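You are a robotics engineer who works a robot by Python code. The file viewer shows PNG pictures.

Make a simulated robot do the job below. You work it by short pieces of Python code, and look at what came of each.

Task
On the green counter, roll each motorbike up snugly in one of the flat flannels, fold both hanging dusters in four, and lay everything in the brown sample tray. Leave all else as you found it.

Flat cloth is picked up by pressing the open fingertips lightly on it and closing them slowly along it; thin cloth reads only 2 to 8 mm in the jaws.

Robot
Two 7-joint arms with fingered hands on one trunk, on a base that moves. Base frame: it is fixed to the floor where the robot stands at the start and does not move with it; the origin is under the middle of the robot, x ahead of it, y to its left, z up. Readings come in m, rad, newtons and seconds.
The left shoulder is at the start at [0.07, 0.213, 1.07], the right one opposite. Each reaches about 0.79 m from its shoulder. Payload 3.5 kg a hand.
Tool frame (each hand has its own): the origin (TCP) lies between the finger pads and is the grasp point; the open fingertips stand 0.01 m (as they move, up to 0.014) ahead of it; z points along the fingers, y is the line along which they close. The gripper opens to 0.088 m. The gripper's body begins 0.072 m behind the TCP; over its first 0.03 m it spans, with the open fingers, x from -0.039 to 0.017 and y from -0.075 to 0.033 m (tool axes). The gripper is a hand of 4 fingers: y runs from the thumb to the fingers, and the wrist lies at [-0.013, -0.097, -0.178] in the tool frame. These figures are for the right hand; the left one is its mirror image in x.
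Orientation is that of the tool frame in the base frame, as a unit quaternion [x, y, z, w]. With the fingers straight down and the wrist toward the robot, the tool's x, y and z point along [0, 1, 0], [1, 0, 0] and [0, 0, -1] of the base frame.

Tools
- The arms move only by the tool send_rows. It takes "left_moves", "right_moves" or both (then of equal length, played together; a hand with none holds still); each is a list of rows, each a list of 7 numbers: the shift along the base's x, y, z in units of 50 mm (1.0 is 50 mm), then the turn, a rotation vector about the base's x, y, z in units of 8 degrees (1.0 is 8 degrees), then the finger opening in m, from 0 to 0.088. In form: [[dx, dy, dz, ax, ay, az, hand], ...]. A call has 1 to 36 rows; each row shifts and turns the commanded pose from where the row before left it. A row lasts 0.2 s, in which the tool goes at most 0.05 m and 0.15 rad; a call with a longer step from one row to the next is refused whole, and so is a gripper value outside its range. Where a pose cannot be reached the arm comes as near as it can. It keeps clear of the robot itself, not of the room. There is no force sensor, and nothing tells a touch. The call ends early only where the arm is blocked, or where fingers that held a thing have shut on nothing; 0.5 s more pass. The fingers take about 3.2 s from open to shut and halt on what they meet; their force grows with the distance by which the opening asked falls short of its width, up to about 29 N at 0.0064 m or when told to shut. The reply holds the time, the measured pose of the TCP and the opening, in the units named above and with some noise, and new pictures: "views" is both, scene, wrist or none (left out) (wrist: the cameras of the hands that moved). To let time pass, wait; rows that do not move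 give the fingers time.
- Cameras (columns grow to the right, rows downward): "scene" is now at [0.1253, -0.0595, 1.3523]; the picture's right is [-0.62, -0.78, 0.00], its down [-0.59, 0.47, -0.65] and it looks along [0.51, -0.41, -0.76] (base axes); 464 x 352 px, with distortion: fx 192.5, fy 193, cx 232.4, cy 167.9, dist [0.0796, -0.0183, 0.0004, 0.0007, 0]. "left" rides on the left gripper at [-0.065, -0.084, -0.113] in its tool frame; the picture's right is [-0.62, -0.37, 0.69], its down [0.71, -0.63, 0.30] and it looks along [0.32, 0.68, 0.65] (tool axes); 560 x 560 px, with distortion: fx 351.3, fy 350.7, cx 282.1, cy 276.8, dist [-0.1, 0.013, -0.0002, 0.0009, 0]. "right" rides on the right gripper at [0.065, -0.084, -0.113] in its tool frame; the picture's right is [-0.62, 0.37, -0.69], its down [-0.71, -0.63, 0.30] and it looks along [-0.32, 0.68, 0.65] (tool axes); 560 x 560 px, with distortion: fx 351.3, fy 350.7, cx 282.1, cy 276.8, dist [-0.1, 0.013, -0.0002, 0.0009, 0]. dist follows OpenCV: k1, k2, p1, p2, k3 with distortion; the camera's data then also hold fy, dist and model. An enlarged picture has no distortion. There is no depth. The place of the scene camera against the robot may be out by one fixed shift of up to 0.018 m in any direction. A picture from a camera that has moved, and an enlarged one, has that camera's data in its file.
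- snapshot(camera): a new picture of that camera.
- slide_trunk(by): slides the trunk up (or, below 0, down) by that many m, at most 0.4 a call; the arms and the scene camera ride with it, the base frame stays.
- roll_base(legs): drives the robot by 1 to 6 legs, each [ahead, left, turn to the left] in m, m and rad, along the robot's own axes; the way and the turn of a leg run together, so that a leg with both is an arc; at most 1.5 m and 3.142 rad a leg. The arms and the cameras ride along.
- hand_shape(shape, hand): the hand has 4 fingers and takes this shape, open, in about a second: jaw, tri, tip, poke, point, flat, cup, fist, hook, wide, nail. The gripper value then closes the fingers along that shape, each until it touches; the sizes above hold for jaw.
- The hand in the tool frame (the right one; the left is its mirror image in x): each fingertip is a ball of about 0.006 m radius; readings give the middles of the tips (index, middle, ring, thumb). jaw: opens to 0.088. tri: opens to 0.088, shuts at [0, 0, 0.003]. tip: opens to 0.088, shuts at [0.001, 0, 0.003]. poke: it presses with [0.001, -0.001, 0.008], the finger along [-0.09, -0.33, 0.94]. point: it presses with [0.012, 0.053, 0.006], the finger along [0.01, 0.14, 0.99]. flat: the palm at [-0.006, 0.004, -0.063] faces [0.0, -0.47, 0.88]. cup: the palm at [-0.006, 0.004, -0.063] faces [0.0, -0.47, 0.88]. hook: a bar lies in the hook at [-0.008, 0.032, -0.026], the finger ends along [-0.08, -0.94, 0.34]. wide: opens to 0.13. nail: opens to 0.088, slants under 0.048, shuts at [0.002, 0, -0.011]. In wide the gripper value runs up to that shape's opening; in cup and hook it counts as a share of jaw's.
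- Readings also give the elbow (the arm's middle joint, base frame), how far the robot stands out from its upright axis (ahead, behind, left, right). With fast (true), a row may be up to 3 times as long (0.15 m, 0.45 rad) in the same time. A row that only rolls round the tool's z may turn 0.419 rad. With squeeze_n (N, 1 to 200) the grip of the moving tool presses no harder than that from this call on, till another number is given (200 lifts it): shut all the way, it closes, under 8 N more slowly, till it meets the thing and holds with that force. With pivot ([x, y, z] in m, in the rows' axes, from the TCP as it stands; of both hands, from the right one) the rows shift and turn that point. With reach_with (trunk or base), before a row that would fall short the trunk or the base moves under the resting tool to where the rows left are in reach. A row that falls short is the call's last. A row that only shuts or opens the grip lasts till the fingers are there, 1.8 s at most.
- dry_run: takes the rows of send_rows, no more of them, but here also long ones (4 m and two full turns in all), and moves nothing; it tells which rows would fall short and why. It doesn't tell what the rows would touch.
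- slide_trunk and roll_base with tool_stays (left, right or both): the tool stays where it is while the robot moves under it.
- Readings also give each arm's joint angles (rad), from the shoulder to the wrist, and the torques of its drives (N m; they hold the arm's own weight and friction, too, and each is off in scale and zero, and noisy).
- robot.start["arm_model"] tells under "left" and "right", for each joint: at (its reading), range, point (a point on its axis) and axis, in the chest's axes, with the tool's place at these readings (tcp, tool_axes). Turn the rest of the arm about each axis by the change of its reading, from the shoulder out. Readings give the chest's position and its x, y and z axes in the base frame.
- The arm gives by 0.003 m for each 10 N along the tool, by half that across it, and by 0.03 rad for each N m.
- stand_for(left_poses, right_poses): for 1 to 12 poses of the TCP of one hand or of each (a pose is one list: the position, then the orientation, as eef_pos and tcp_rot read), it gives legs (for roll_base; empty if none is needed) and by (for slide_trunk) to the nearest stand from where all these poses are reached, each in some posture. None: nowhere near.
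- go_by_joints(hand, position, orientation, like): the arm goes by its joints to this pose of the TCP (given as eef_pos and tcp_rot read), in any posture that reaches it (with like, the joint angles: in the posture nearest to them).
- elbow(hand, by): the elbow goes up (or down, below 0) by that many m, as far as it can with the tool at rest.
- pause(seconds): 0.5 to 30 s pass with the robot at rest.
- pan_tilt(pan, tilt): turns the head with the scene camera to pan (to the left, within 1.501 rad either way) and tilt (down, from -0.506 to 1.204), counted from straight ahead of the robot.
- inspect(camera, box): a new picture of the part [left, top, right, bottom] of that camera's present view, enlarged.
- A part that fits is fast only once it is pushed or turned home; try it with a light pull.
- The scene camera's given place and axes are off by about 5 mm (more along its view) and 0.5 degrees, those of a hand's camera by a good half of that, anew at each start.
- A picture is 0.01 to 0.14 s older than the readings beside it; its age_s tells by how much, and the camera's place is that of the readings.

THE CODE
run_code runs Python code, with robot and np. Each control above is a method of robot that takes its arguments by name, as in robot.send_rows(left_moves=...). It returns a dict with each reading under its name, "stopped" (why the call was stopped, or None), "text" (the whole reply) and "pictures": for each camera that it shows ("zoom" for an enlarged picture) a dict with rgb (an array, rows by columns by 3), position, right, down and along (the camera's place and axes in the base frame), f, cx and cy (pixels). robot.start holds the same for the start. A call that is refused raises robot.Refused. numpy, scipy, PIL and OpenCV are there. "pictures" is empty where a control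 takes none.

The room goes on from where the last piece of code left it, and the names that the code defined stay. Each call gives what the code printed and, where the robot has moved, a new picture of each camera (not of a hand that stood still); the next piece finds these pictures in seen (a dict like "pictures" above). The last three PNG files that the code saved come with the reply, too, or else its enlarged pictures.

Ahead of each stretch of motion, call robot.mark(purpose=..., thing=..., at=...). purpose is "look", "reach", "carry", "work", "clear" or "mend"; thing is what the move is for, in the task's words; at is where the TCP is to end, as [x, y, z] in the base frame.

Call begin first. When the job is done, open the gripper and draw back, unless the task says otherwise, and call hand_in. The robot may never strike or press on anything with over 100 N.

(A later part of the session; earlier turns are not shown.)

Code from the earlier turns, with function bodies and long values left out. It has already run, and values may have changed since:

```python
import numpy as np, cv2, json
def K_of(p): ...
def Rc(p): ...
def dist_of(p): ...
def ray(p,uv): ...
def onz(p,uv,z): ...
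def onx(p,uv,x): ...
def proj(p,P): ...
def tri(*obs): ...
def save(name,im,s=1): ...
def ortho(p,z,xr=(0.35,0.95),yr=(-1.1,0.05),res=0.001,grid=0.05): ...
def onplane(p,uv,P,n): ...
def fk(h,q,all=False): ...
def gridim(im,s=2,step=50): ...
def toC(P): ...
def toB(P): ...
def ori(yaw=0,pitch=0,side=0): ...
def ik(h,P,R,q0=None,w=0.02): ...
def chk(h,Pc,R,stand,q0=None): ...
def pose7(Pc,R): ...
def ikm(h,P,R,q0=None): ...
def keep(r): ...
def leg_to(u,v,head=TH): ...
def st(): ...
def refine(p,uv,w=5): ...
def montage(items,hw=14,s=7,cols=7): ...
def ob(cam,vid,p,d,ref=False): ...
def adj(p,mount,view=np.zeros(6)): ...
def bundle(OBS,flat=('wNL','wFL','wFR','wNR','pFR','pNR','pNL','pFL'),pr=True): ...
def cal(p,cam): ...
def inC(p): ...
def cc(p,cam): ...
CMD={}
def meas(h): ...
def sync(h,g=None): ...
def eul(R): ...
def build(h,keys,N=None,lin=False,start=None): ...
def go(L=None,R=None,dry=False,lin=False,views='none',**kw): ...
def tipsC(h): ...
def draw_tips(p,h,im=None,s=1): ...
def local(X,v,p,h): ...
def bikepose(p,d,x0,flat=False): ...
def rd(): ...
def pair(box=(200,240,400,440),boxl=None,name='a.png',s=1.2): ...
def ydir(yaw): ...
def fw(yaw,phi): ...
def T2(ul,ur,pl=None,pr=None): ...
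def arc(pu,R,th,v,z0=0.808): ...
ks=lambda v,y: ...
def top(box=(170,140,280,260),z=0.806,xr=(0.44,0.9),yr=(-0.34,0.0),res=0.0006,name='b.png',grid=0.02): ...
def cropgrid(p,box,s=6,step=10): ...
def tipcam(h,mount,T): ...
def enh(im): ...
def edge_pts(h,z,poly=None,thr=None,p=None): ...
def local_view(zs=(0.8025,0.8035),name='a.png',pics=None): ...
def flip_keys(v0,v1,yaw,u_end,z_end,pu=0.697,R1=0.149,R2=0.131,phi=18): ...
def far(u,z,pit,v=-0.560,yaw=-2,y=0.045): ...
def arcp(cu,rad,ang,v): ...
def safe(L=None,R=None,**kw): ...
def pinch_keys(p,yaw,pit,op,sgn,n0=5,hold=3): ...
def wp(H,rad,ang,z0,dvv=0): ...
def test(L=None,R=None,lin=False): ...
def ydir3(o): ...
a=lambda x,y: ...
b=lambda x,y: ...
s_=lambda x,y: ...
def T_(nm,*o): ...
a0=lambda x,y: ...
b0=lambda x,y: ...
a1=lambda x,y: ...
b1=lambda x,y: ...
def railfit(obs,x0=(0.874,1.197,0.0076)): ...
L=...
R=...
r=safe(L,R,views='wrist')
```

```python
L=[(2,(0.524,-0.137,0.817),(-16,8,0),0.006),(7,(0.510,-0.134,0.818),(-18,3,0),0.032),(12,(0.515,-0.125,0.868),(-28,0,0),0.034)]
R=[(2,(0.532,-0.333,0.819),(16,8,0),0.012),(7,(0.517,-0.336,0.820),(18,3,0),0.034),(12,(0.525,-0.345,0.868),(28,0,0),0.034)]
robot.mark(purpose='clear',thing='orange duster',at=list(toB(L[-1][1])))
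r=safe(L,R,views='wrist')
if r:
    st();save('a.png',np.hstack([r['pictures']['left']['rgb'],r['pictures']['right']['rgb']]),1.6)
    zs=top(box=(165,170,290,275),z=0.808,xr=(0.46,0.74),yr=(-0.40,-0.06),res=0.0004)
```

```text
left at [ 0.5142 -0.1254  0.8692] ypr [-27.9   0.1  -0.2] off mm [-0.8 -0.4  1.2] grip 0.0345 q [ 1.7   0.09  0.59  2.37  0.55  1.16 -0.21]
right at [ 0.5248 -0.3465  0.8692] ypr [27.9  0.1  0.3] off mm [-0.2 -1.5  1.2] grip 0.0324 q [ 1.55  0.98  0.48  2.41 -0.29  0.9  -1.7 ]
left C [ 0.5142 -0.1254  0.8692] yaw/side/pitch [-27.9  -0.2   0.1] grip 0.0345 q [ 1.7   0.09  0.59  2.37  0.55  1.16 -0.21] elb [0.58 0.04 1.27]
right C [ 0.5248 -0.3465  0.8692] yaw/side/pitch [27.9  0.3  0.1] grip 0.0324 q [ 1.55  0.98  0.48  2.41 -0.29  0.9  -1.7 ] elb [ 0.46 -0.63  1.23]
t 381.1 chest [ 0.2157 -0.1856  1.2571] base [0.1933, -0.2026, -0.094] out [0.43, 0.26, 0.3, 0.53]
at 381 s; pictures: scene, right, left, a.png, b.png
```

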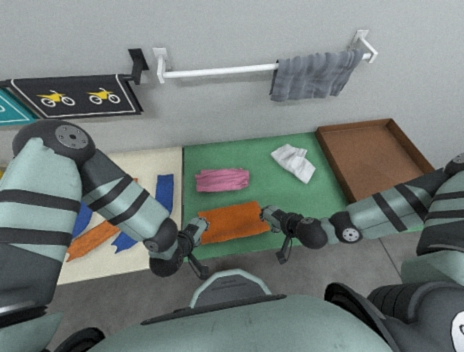

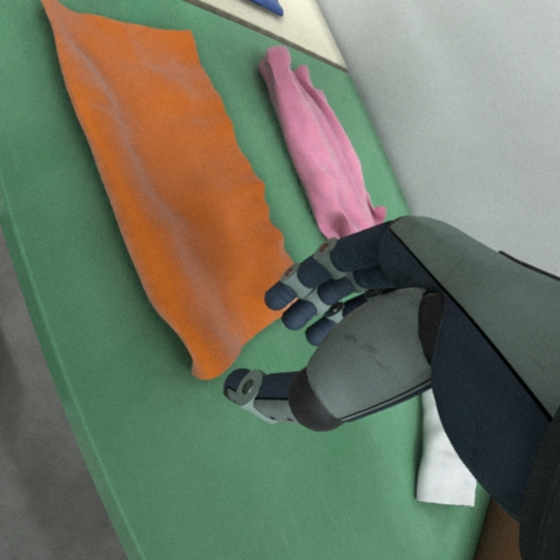

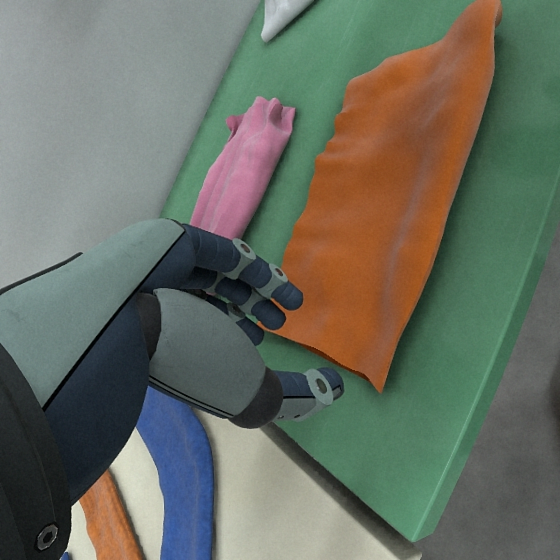

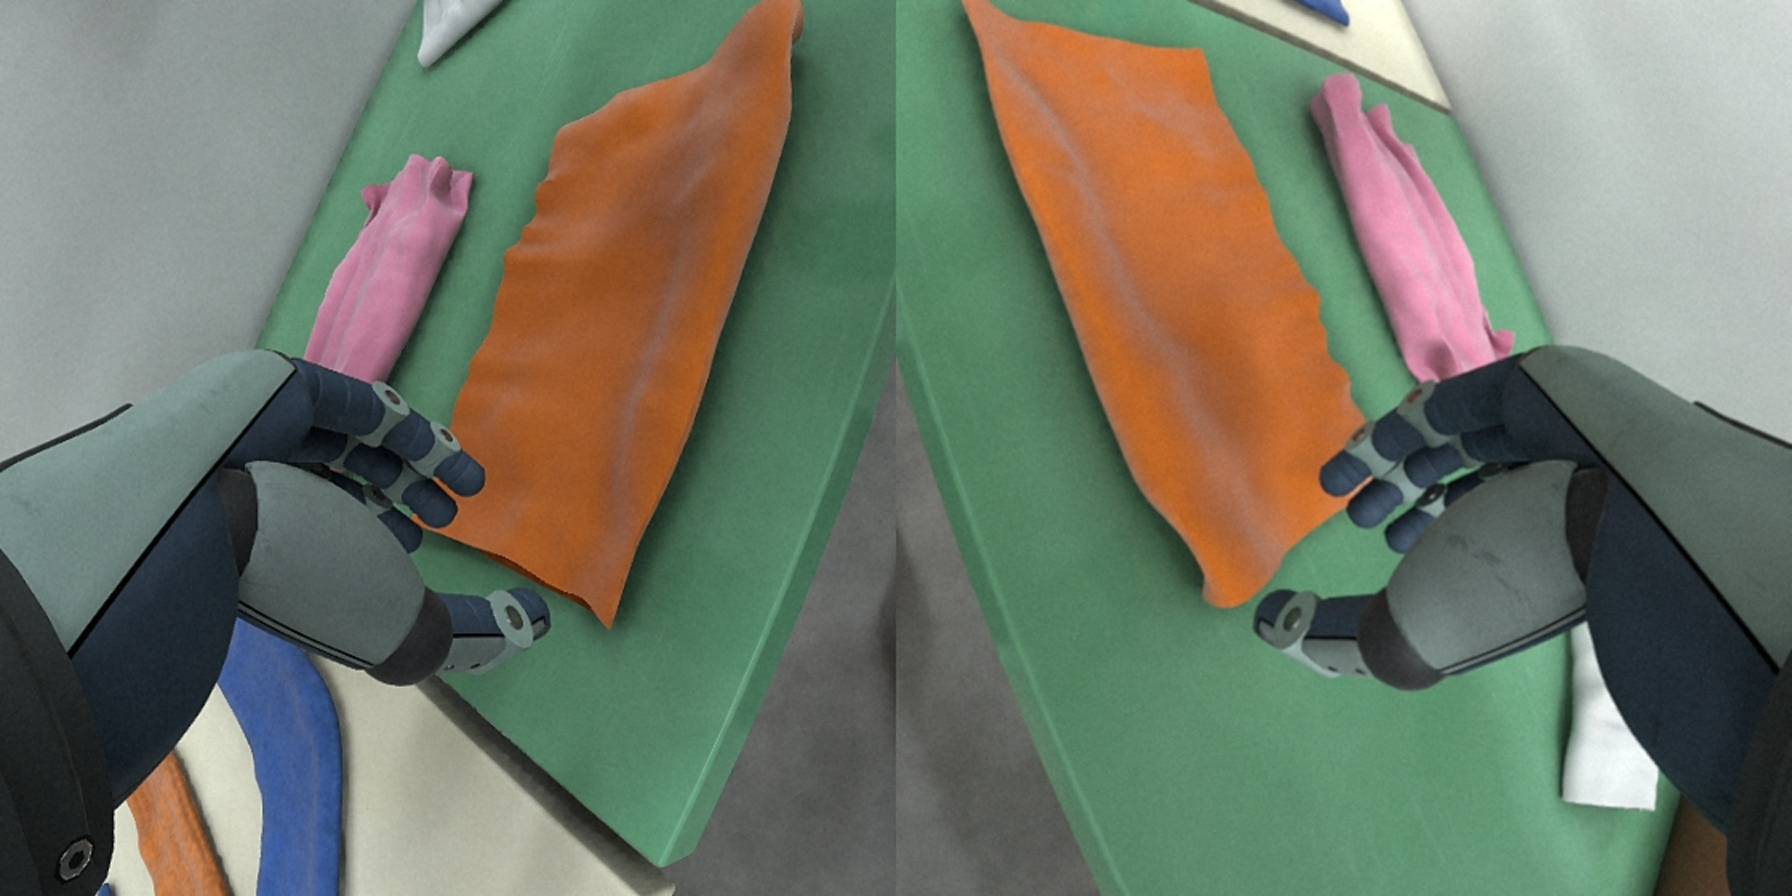

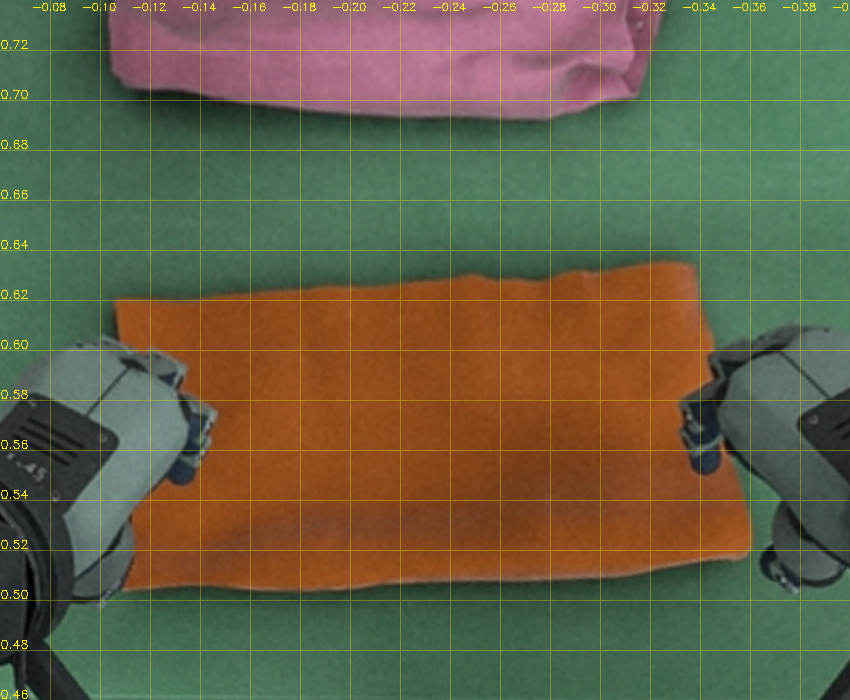

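```python
L=[(5,(0.54,-0.10,0.872),(-58,0,0),0.032),(10,(0.562,-0.108,0.852),(-87,1,0),0.031)]
R=[(5,(0.545,-0.35,0.875),(58,12,0),0.016),(10,(0.555,-0.325,0.865),(88,28,0),0.0)]
print(test(L,R))
robot.mark(purpose='reach',thing='orange duster: left edge for the second fold',at=list(toB(L[-1][1])))
r=safe(L,R,views='wrist')
if r:
    st();save('a.png',np.hstack([r['pictures']['left']['rgb'],r['pictures']['right']['rgb']]),1.6)
```

```text
every row is in reach
right max step 0.008 m 0.156 rad
Traceback (most recent call last):
  File "code187", line 5, in <module>
    r=safe(L,R,views='wrist')
  File "code144", line 9, in safe
    return go(L,R,**kw)
  File "code15", line 33, in go
    r=keep(robot.send_rows(views=views,**a,**kw));CMD.update(end)
           ~~~~~~~~~~~~~~~^^^^^^^^^^^^^^^^^^^^^^
Refused: row 7 steps farther than a row can; nothing moved
at 381 s; pictures: scene
```

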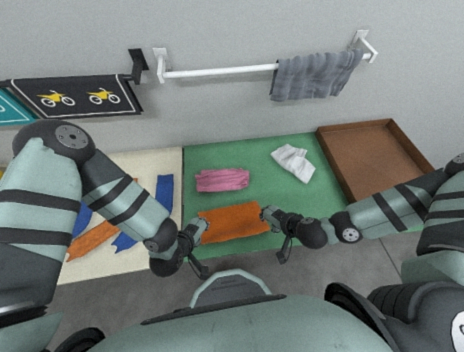

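```python
L=[(6,(0.54,-0.10,0.872),(-58,0,0),0.032),(12,(0.562,-0.108,0.852),(-87,1,0),0.031)]
R=[(6,(0.545,-0.35,0.875),(58,13,0),0.012),(12,(0.555,-0.325,0.865),(88,28,0),0.0)]
r=safe(L,R,views='wrist')
if r:
    st();save('a.png',np.hstack([r['pictures']['left']['rgb'],r['pictures']['right']['rgb']]),1.6)
```

```text
left at [ 0.5611 -0.1087  0.8533] ypr [-86.8   1.2  -0.2] off mm [-0.9 -0.7  1.3] grip 0.0324 q [ 1.84  0.09  0.05  1.99 -0.6   0.1  -1.67]
right at [ 0.5544 -0.3264  0.8657] ypr [88.  28.2 -0. ] off mm [-0.6 -1.4  0.7] grip 0.0 q [ 1.53  0.92  0.47  1.82 -0.4  -0.53 -2.21]
left C [ 0.5611 -0.1087  0.8533] yaw/side/pitch [-86.8  -0.2   1.2] grip 0.0324 q [ 1.84  0.09  0.05  1.99 -0.6   0.1  -1.67] elb [0.57 0.05 1.31]
right C [ 0.5544 -0.3264  0.8657] yaw/side/pitch [88.  -0.  28.2] grip 0.0 q [ 1.53  0.92  0.47  1.82 -0.4  -0.53 -2.21] elb [ 0.47 -0.62  1.22]
t 383.9 chest [ 0.2161 -0.1857  1.2572] base [0.1933, -0.2026, -0.094] out [0.42, 0.26, 0.29, 0.52]
at 384 s; pictures: scene, right, left, a.png
```

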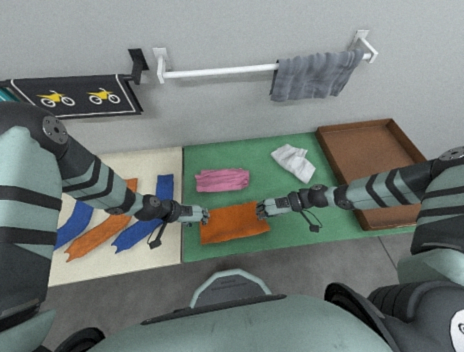

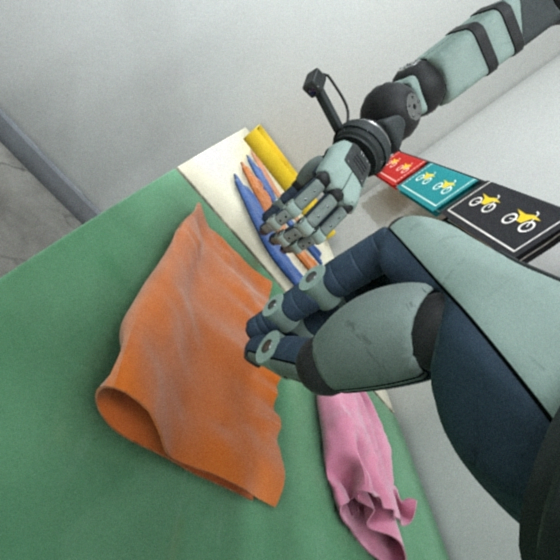

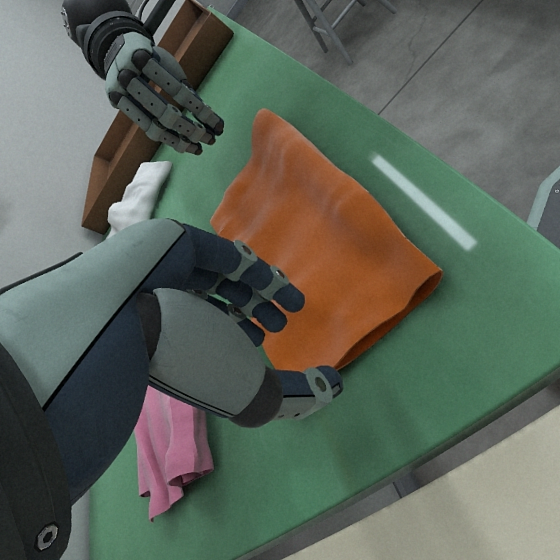

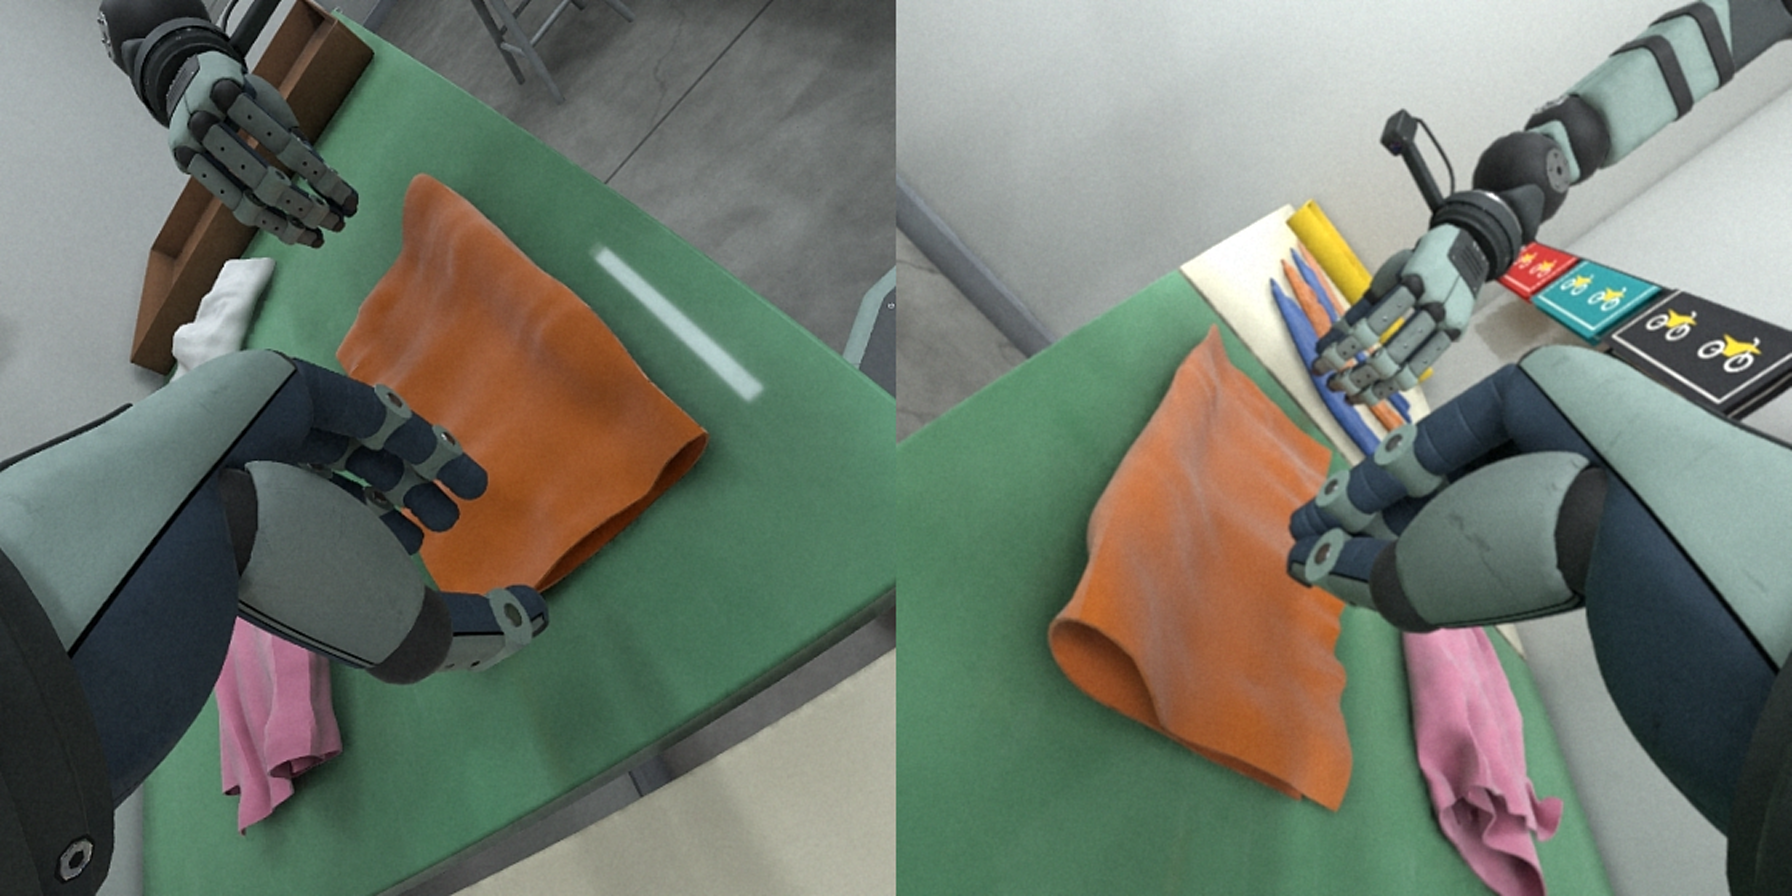

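```python
zl=robot.inspect(camera='left',box=[290,240,460,410])['pictures']['zoom'];save('c.png',zl['rgb'],1.6)
im=ortho(cc(r['pictures']['left'],'left'),0.805,xr=(0.48,0.66),yr=(-0.20,-0.06),res=0.00025,grid=0.01)
for t in tipsC('left'): cv2.circle(im,(int((-0.06-t[1])/0.00025),int((0.66-t[0])/0.00025)),24,(255,0,0),1)
save('a.png',im)
zs=top(box=(165,170,290,275),z=0.808,xr=(0.46,0.74),yr=(-0.40,-0.06),res=0.0004)
```

```text
at 384 s; pictures: c.png, a.png, b.png
```

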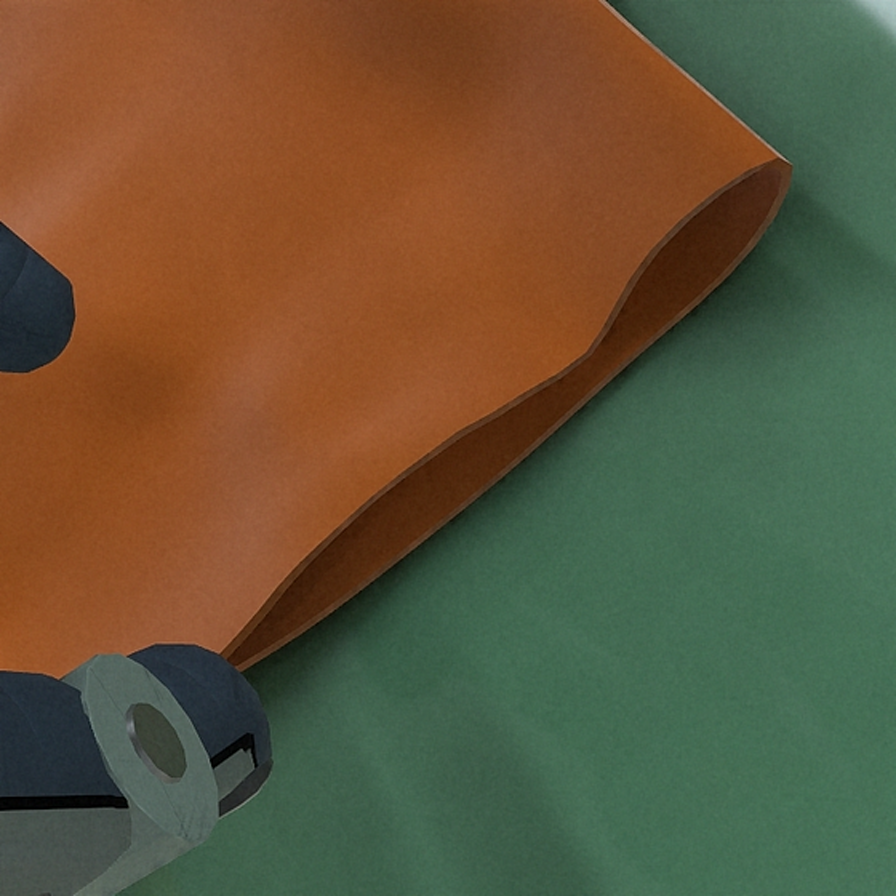

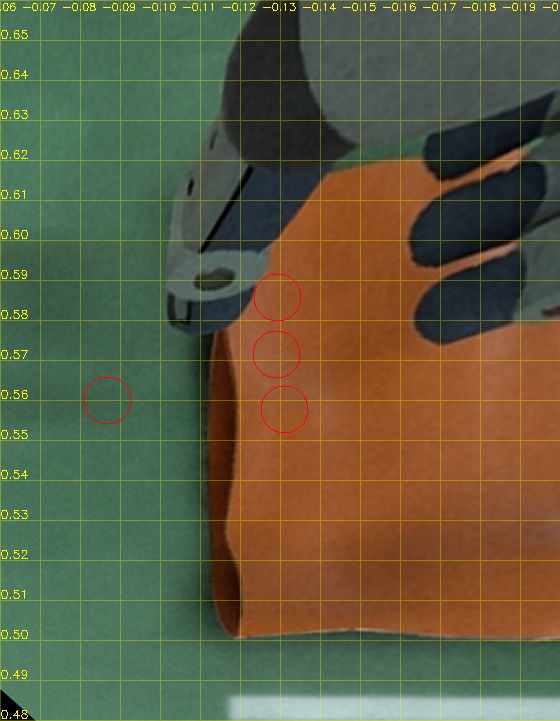

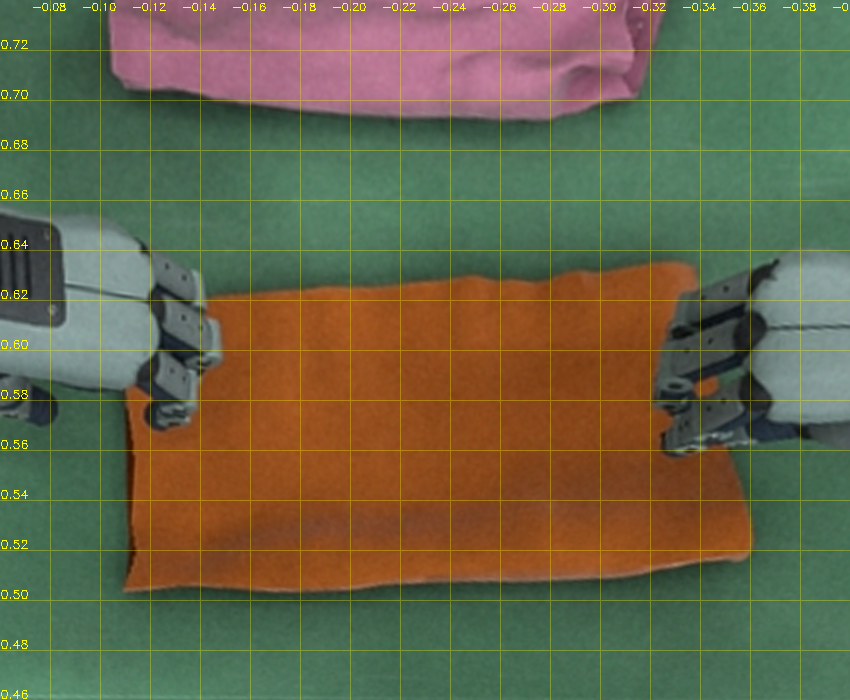

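```python
pl=np.array([0.563,-0.1248,0.807])
L=[(3,tuple(pl+[0,0,0.014]),(-89,7,0),0.031),(5,tuple(pl),(-89,7,0),0.031),(11,tuple(pl+0.014*ydir(-89)+[0,0,0.001]),(-89,6,0),0.0),(14,None,None,0.0)]
R=[(4,(0.558,-0.285,0.835),(90,28,0),0.0),(7,(0.558,-0.275,0.8165),(90,28,0),0.0),(14,None,None,None)]
robot.mark(purpose='reach',thing='orange duster: left edge for the second fold',at=list(toB(pl)))
r=safe(L,R,views='wrist',lin=True,squeeze_n=11)
if r:
    rd();zl=robot.inspect(camera='left',box=[250,230,470,450])['pictures']['zoom']
    save('a.png',np.hstack([zl['rgb'],r['pictures']['right']['rgb']]),1.6)
```

```text
left at [ 0.5631 -0.1397  0.811 ] ypr [-89.1   6.5   0. ] off mm [-0.2 -0.9  3. ] grip 0.0 q [ 1.65  0.08  0.1   1.8  -0.66  0.08 -1.71]
right at [ 0.5573 -0.2763  0.8166] ypr [89.9 28.4 -0. ] off mm [-0.7 -1.3  0.1] grip 0.0 q [ 1.32  0.72  0.57  1.66 -0.48 -0.47 -2.17]
  left tq [10.54, 0.31, 0.51, 0.82, -0.39, 0.16, 0.02] tips [[-3.5, -4.2, 0.1], [8.6, -0.8, 3.0], [22.8, -2.2, 0.1], [1.3, -9.8, 2.0]]
  right tq [11.26, 1.88, 2.83, 1.53, -1.02, -0.3, -0.03] tips [[5.5, 1.0, 2.5], [-9.0, 1.2, 2.4], [-22.8, 2.6, -0.6], [-1.4, -5.2, 2.0]]
at 388 s; pictures: scene, right, left, a.png
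```

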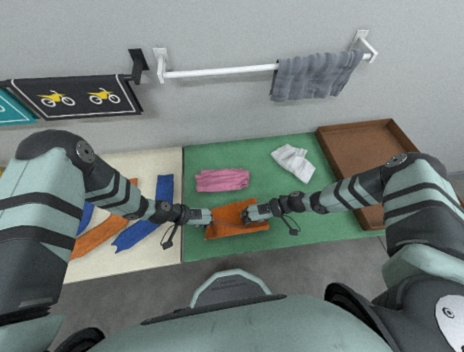

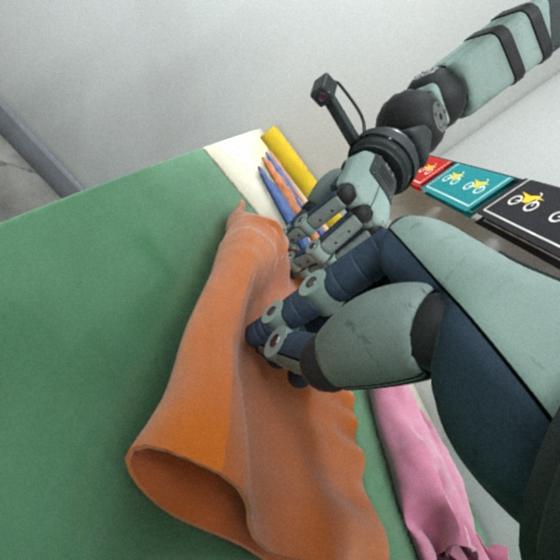

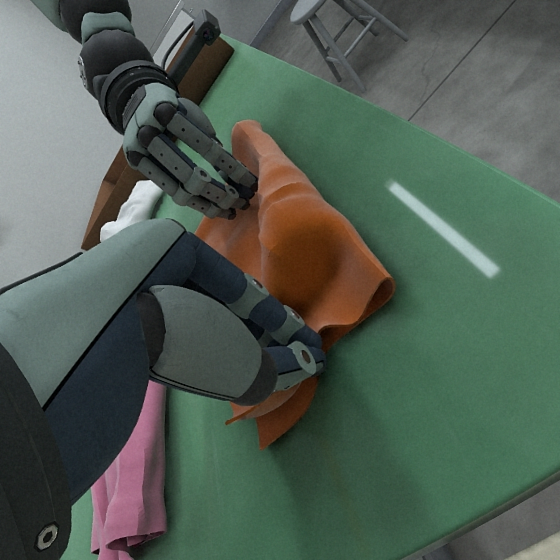

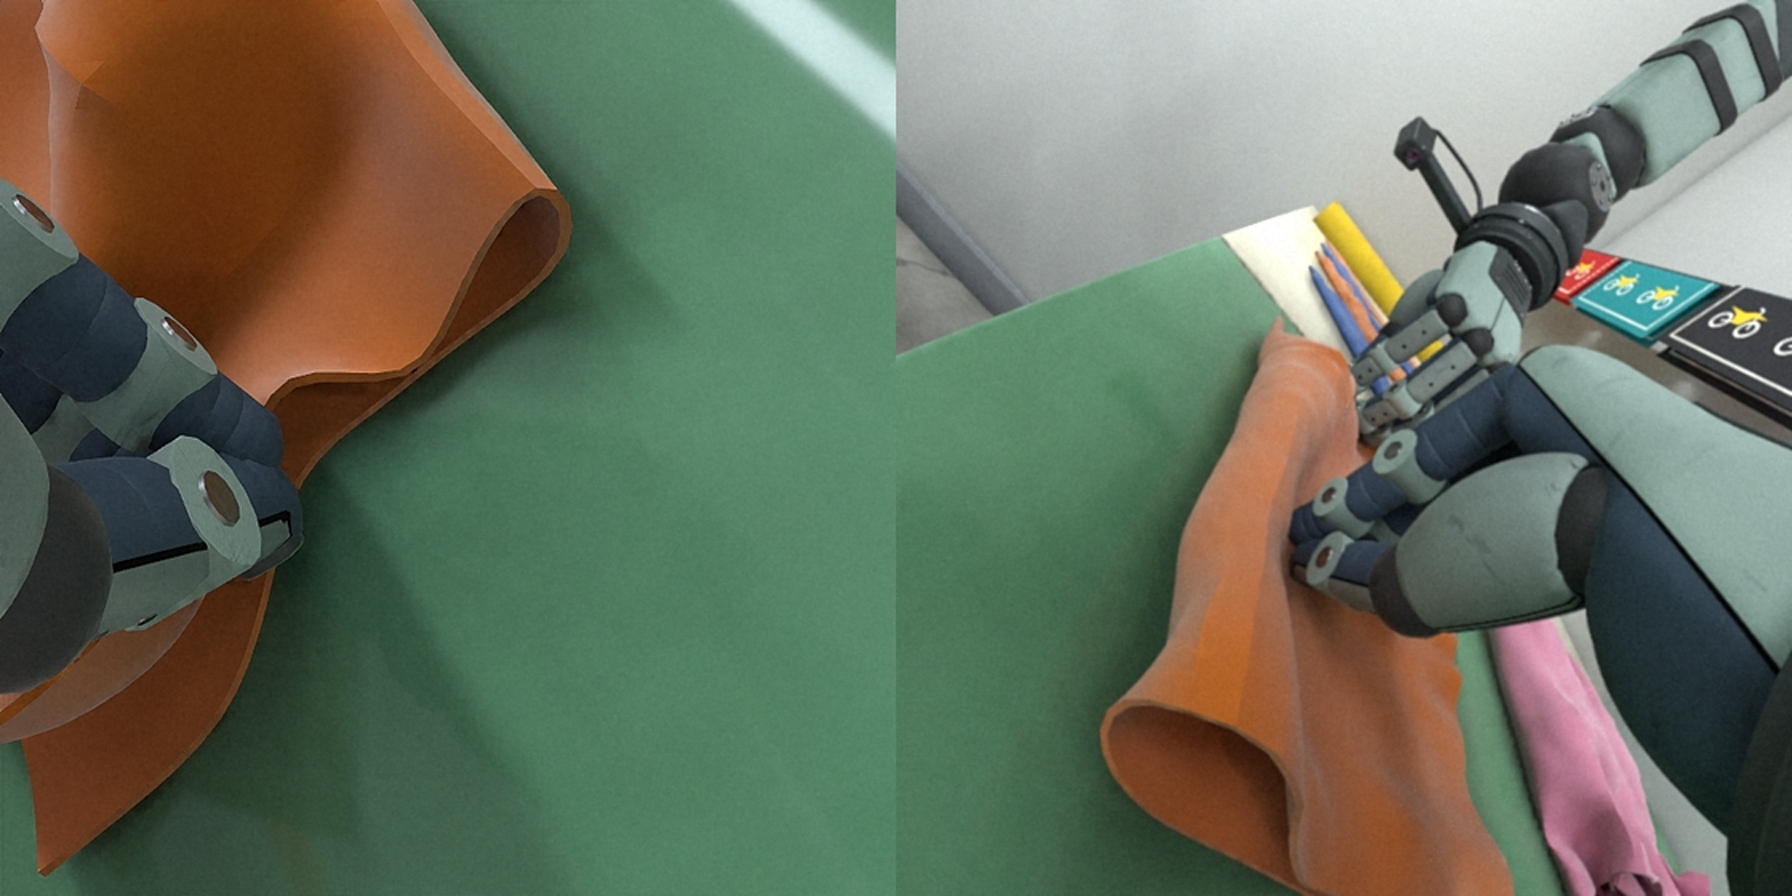

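```python
st()
```

```text
left C [ 0.5631 -0.1397  0.811 ] yaw/side/pitch [-89.1   0.    6.5] grip 0.0 q [ 1.65  0.08  0.1   1.8  -0.66  0.08 -1.71] elb [0.58 0.05 1.25]
right C [ 0.5573 -0.2763  0.8166] yaw/side/pitch [89.9 -0.  28.4] grip 0.0 q [ 1.32  0.72  0.57  1.66 -0.48 -0.47 -2.17] elb [ 0.5  -0.58  1.18]
t 387.2 chest [ 0.216  -0.1853  1.2571] base [0.1933, -0.2026, -0.094] out [0.42, 0.26, 0.29, 0.48]
at 388 s; pictures: none, as the robot has not moved
```

```python
zs=top(box=(150,170,290,300),z=0.81,xr=(0.44,0.72),yr=(-0.42,-0.04),res=0.0005)
pl=robot.snapshot(camera='left')['pictures']['left'];pr=robot.snapshot(camera='right')['pictures']['right']
save('a.png',np.hstack([pl['rgb'],pr['rgb']]),1.3)
zl=robot.inspect(camera='left',box=[150,200,400,450])['pictures']['zoom'];save('c.png',zl['rgb'])
rd();print(tipsC('left'));print(tipsC('right'))
```

```text
left tq [10.54, 0.31, 0.51, 0.82, -0.39, 0.16, 0.02] tips [[-3.5, -4.2, 0.1], [8.6, -0.8, 3.0], [22.8, -2.2, 0.1], [1.3, -9.8, 2.0]]
  right tq [11.26, 1.88, 2.83, 1.53, -1.02, -0.3, -0.03] tips [[5.5, 1.0, 2.5], [-9.0, 1.2, 2.4], [-22.8, 2.6, -0.6], [-1.4, -5.2, 2.0]]
[[ 0.5595 -0.1356  0.8104]
 [ 0.5717 -0.1391  0.8079]
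 [ 0.5858 -0.1371  0.8107]
 [ 0.5642 -0.1301  0.8079]]
[[ 0.5518 -0.2742  0.8149]
 [ 0.5663 -0.2741  0.8151]
 [ 0.5801 -0.2743  0.8184]
 [ 0.5587 -0.2799  0.8124]]
at 392 s; pictures: b.png, a.png, c.png
```

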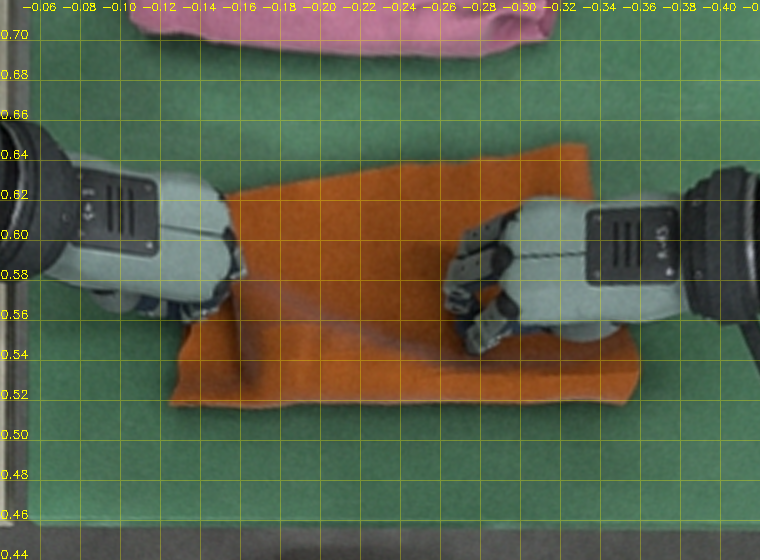

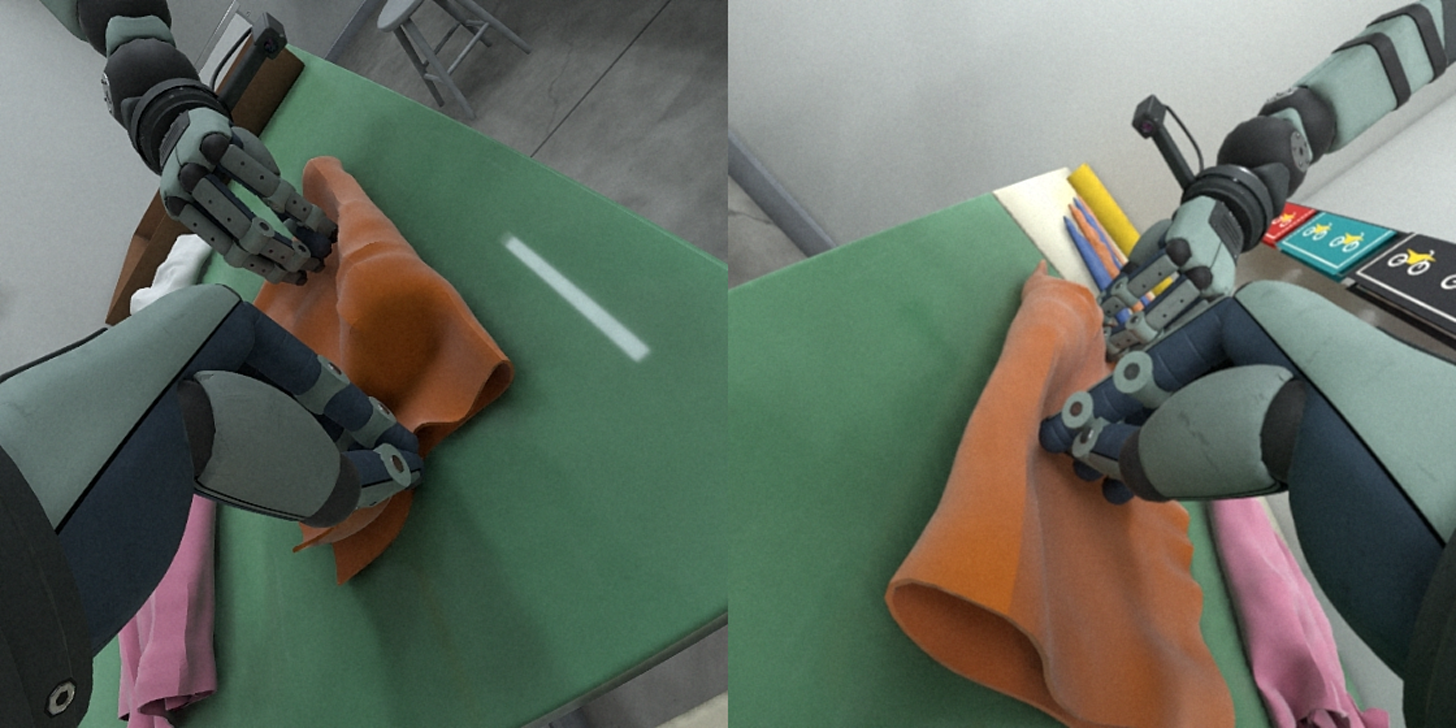

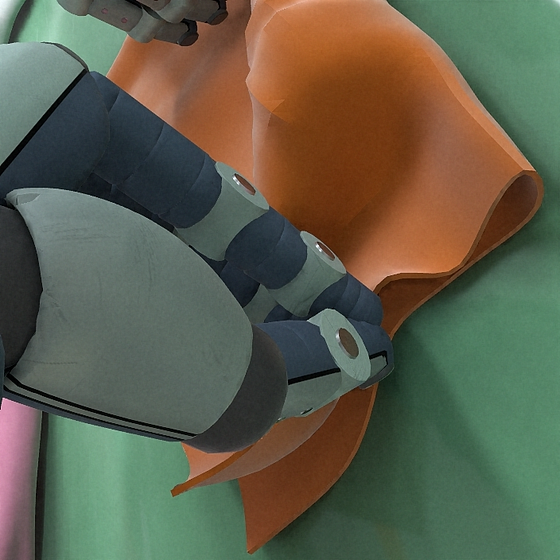

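```python
zl=robot.inspect(camera='left',box=[270,310,370,410])['pictures']['zoom'];save('c.png',cv2.convertScaleAbs(zl['rgb'],alpha=1.8,beta=0),1.5)
zr=robot.inspect(camera='right',box=[250,190,350,290])['pictures']['zoom'];save('a.png',cv2.convertScaleAbs(zr['rgb'],alpha=1.5,beta=0),1.5)
```

```text
at 395 s; pictures: c.png, a.png
```

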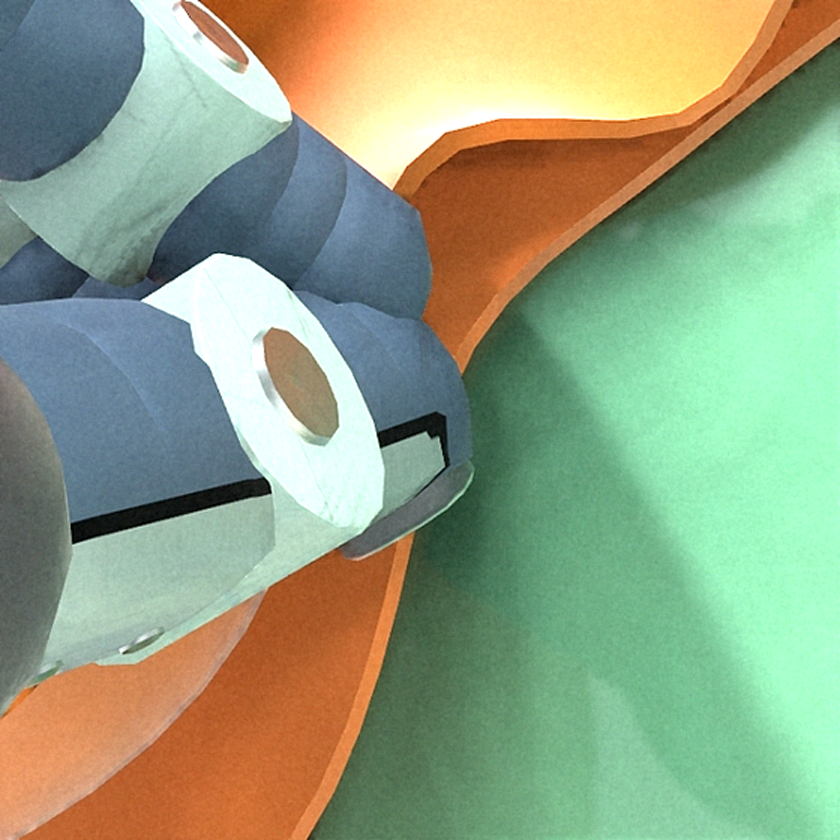

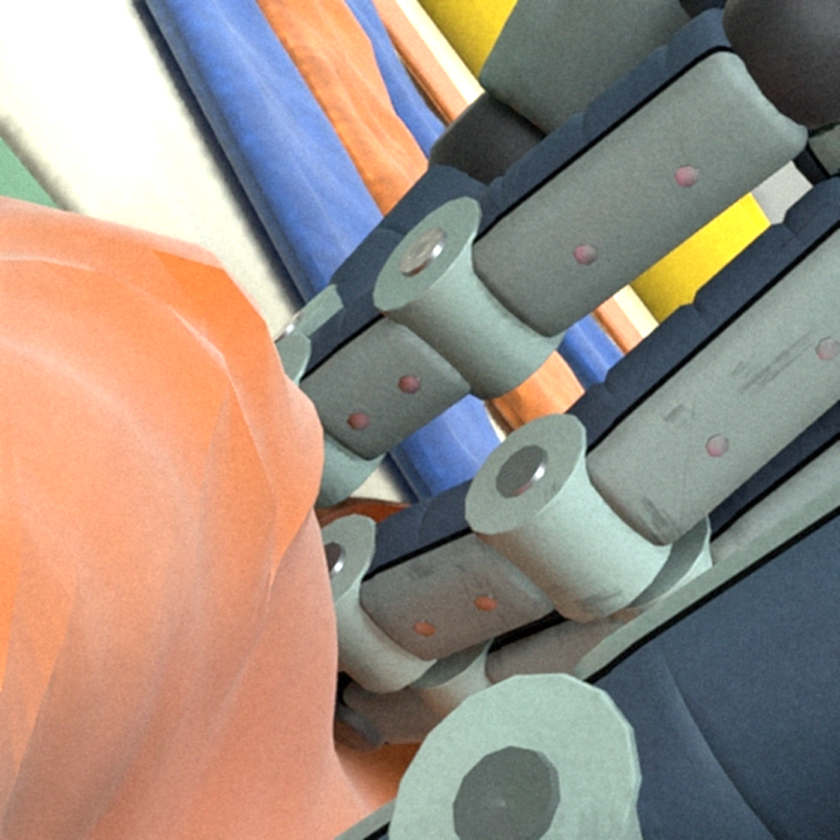

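```python
robot.mark(purpose='mend',thing='orange duster',at=list(toB([0.556,-0.118,0.832])))
print(CMD['left'])
r=safe(L=[(2,(0.563,-0.138,0.820),(-89,5,0),0.031),(6,(0.557,-0.120,0.832),(-90,3,0),0.031),(7,None,None,0.031)],views='both')
zs=top(box=(150,170,290,300),z=0.81,xr=(0.44,0.72),yr=(-0.42,-0.04),res=0.0005)
zl=robot.inspect(camera='left',box=[150,200,400,450])['pictures']['zoom'];save('c.png',zl['rgb'],1.4)
rd()
```

```text
[array([ 0.5632, -0.1388,  0.808 ]), array([[ 0.9998,  0.0174,  0.0018],
       [ 0.0175, -0.9944, -0.1045],
       [ 0.    ,  0.1045, -0.9945]]), 0.0]
left at [ 0.5561 -0.1197  0.8333] ypr [-89.8   3.3  -0.1] off mm [-0.9  0.3  1.3] grip 0.0288 q [ 1.76  0.08  0.06  1.92 -0.63  0.08 -1.72]
  left tq [12.12, -0.51, 0.76, 1.25, -0.88, 0.01, 0.09] tips [[-5.1, 21.8, 3.6], [9.8, 20.6, 3.8], [22.4, 22.4, 0.1], [-0.5, -23.2, 3.6]]
  right tq [10.46, 1.0, 2.84, 1.19, -1.05, -0.38, 0.02] tips [[6.7, -3.6, 0.5], [-11.7, -1.2, 3.1], [-23.0, -2.5, 0.1], [-1.3, 1.8, 1.1]]
at 398 s; pictures: scene, left, b.png, c.png
```

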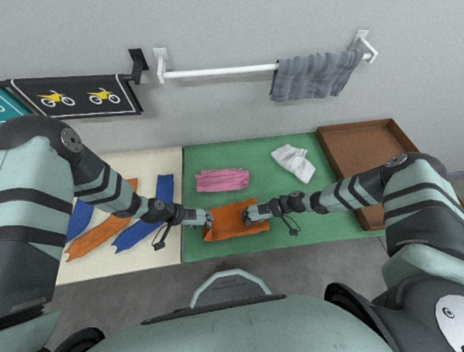

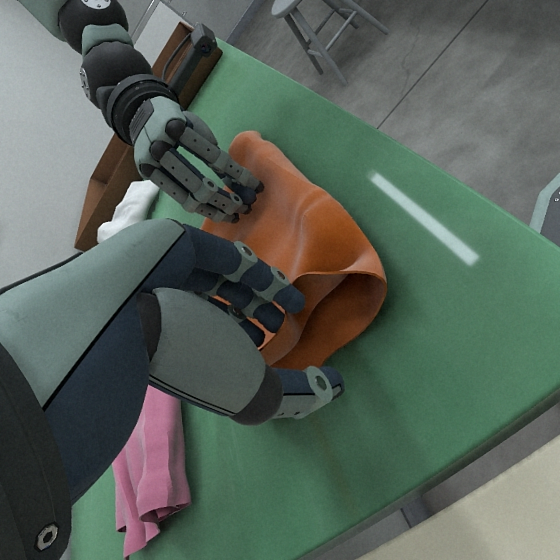

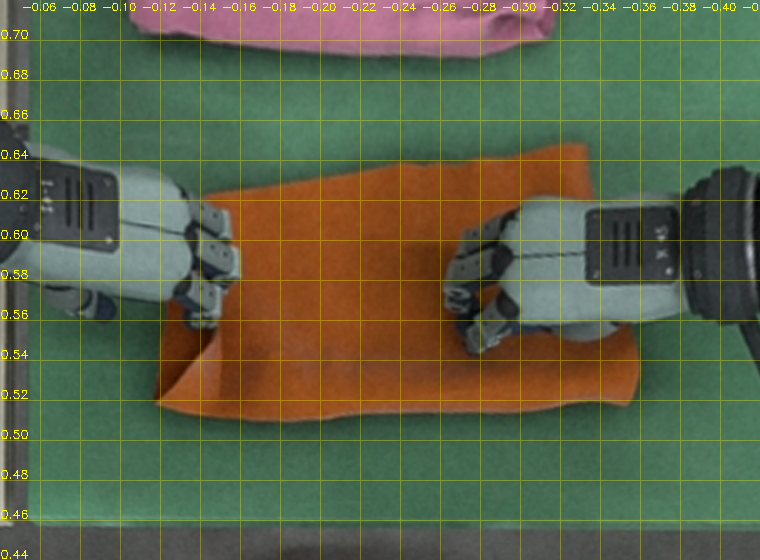

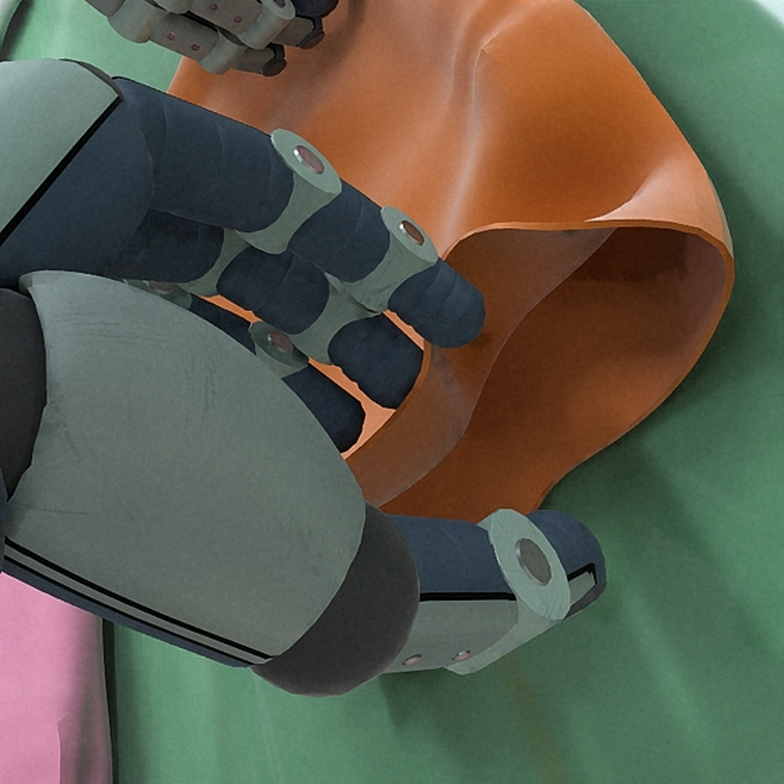

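```python
robot.mark(purpose='mend',thing='orange duster',at=list(toB([0.556,-0.088,0.826])))
r=safe(L=[(3,(0.556,-0.106,0.827),(-90,3,0),0.031),(6,(0.556,-0.090,0.824),(-90,3,0),0.031),(7,None,None,0.031)],views='both')
zs=top(box=(150,170,290,300),z=0.81,xr=(0.44,0.72),yr=(-0.42,-0.04),res=0.0005)
zl=robot.inspect(camera='left',box=[150,170,400,420])['pictures']['zoom'];save('c.png',zl['rgb'],1.4)
rd()
```

```text
left at [ 0.5552 -0.0894  0.8251] ypr [-89.8   3.3  -0.1] off mm [-0.8  0.6  1.1] grip 0.0288 q [ 1.73  0.14  0.    1.9  -0.67  0.04 -1.78]
  left tq [11.56, 0.06, 0.53, 0.96, -1.02, -0.08, 0.03] tips [[-5.1, 21.8, 3.6], [9.8, 20.6, 3.8], [22.4, 22.4, 0.1], [-0.5, -23.2, 3.6]]
  right tq [10.86, 1.44, 2.77, 1.11, -1.05, -0.35, 0.01] tips [[6.7, -3.6, 0.5], [-11.7, -1.2, 3.1], [-23.0, -2.5, 0.1], [-1.3, 1.8, 1.1]]
at 402 s; pictures: scene, left, b.png, c.png
```

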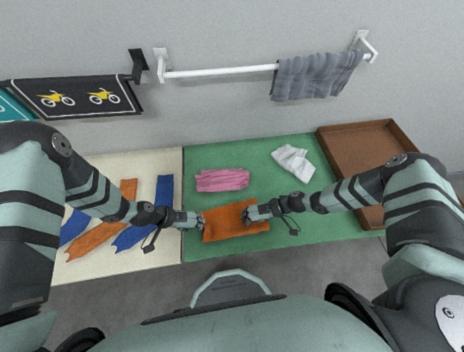

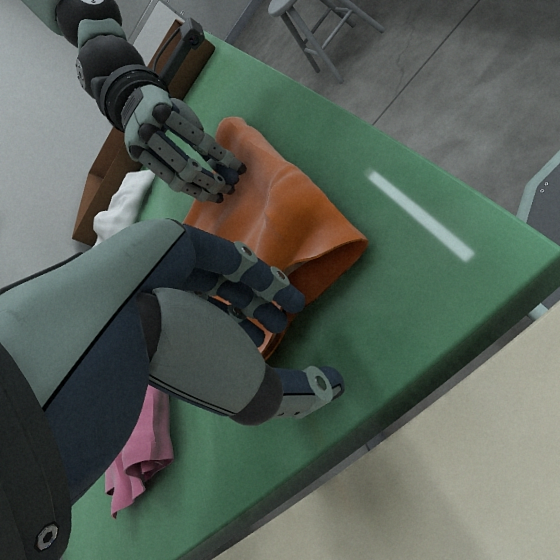

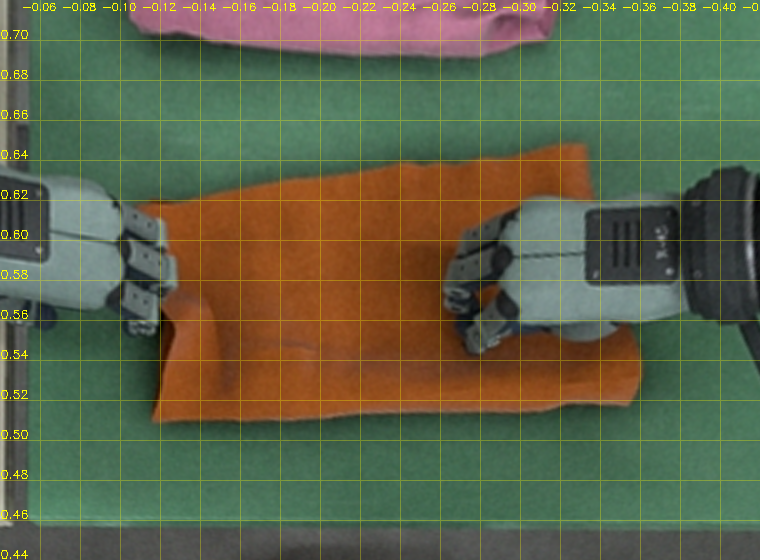

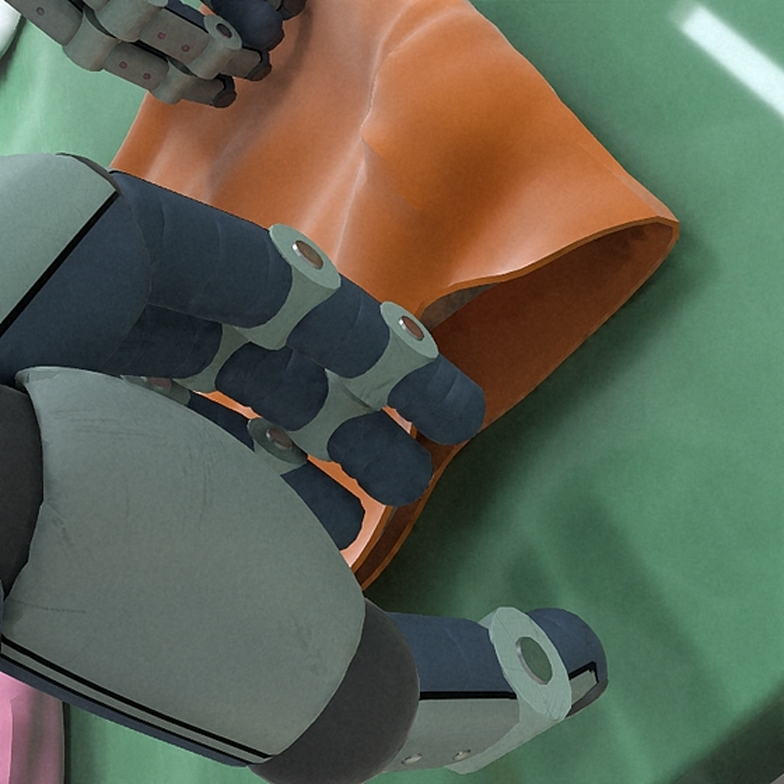

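```python
pl=robot.snapshot(camera='left')['pictures']['left']
zl=robot.inspect(camera='left',box=[200,200,400,400])['pictures']['zoom']
im=ortho(cc(zl,'left'),0.8035,xr=(0.48,0.64),yr=(-0.19,-0.06),res=0.0002,grid=0.01)
save('a.png',cv2.convertScaleAbs(im,alpha=1.5))
print(tipsC('left'), cc(zl,'left')['position'])
```

```text
[[ 0.5502 -0.1114  0.8228]
 [ 0.5651 -0.1101  0.8225]
 [ 0.5777 -0.1117  0.8263]
 [ 0.5546 -0.0664  0.8202]] [ 0.4903 -0.0002  0.9333]
at 404 s; pictures: a.png
```

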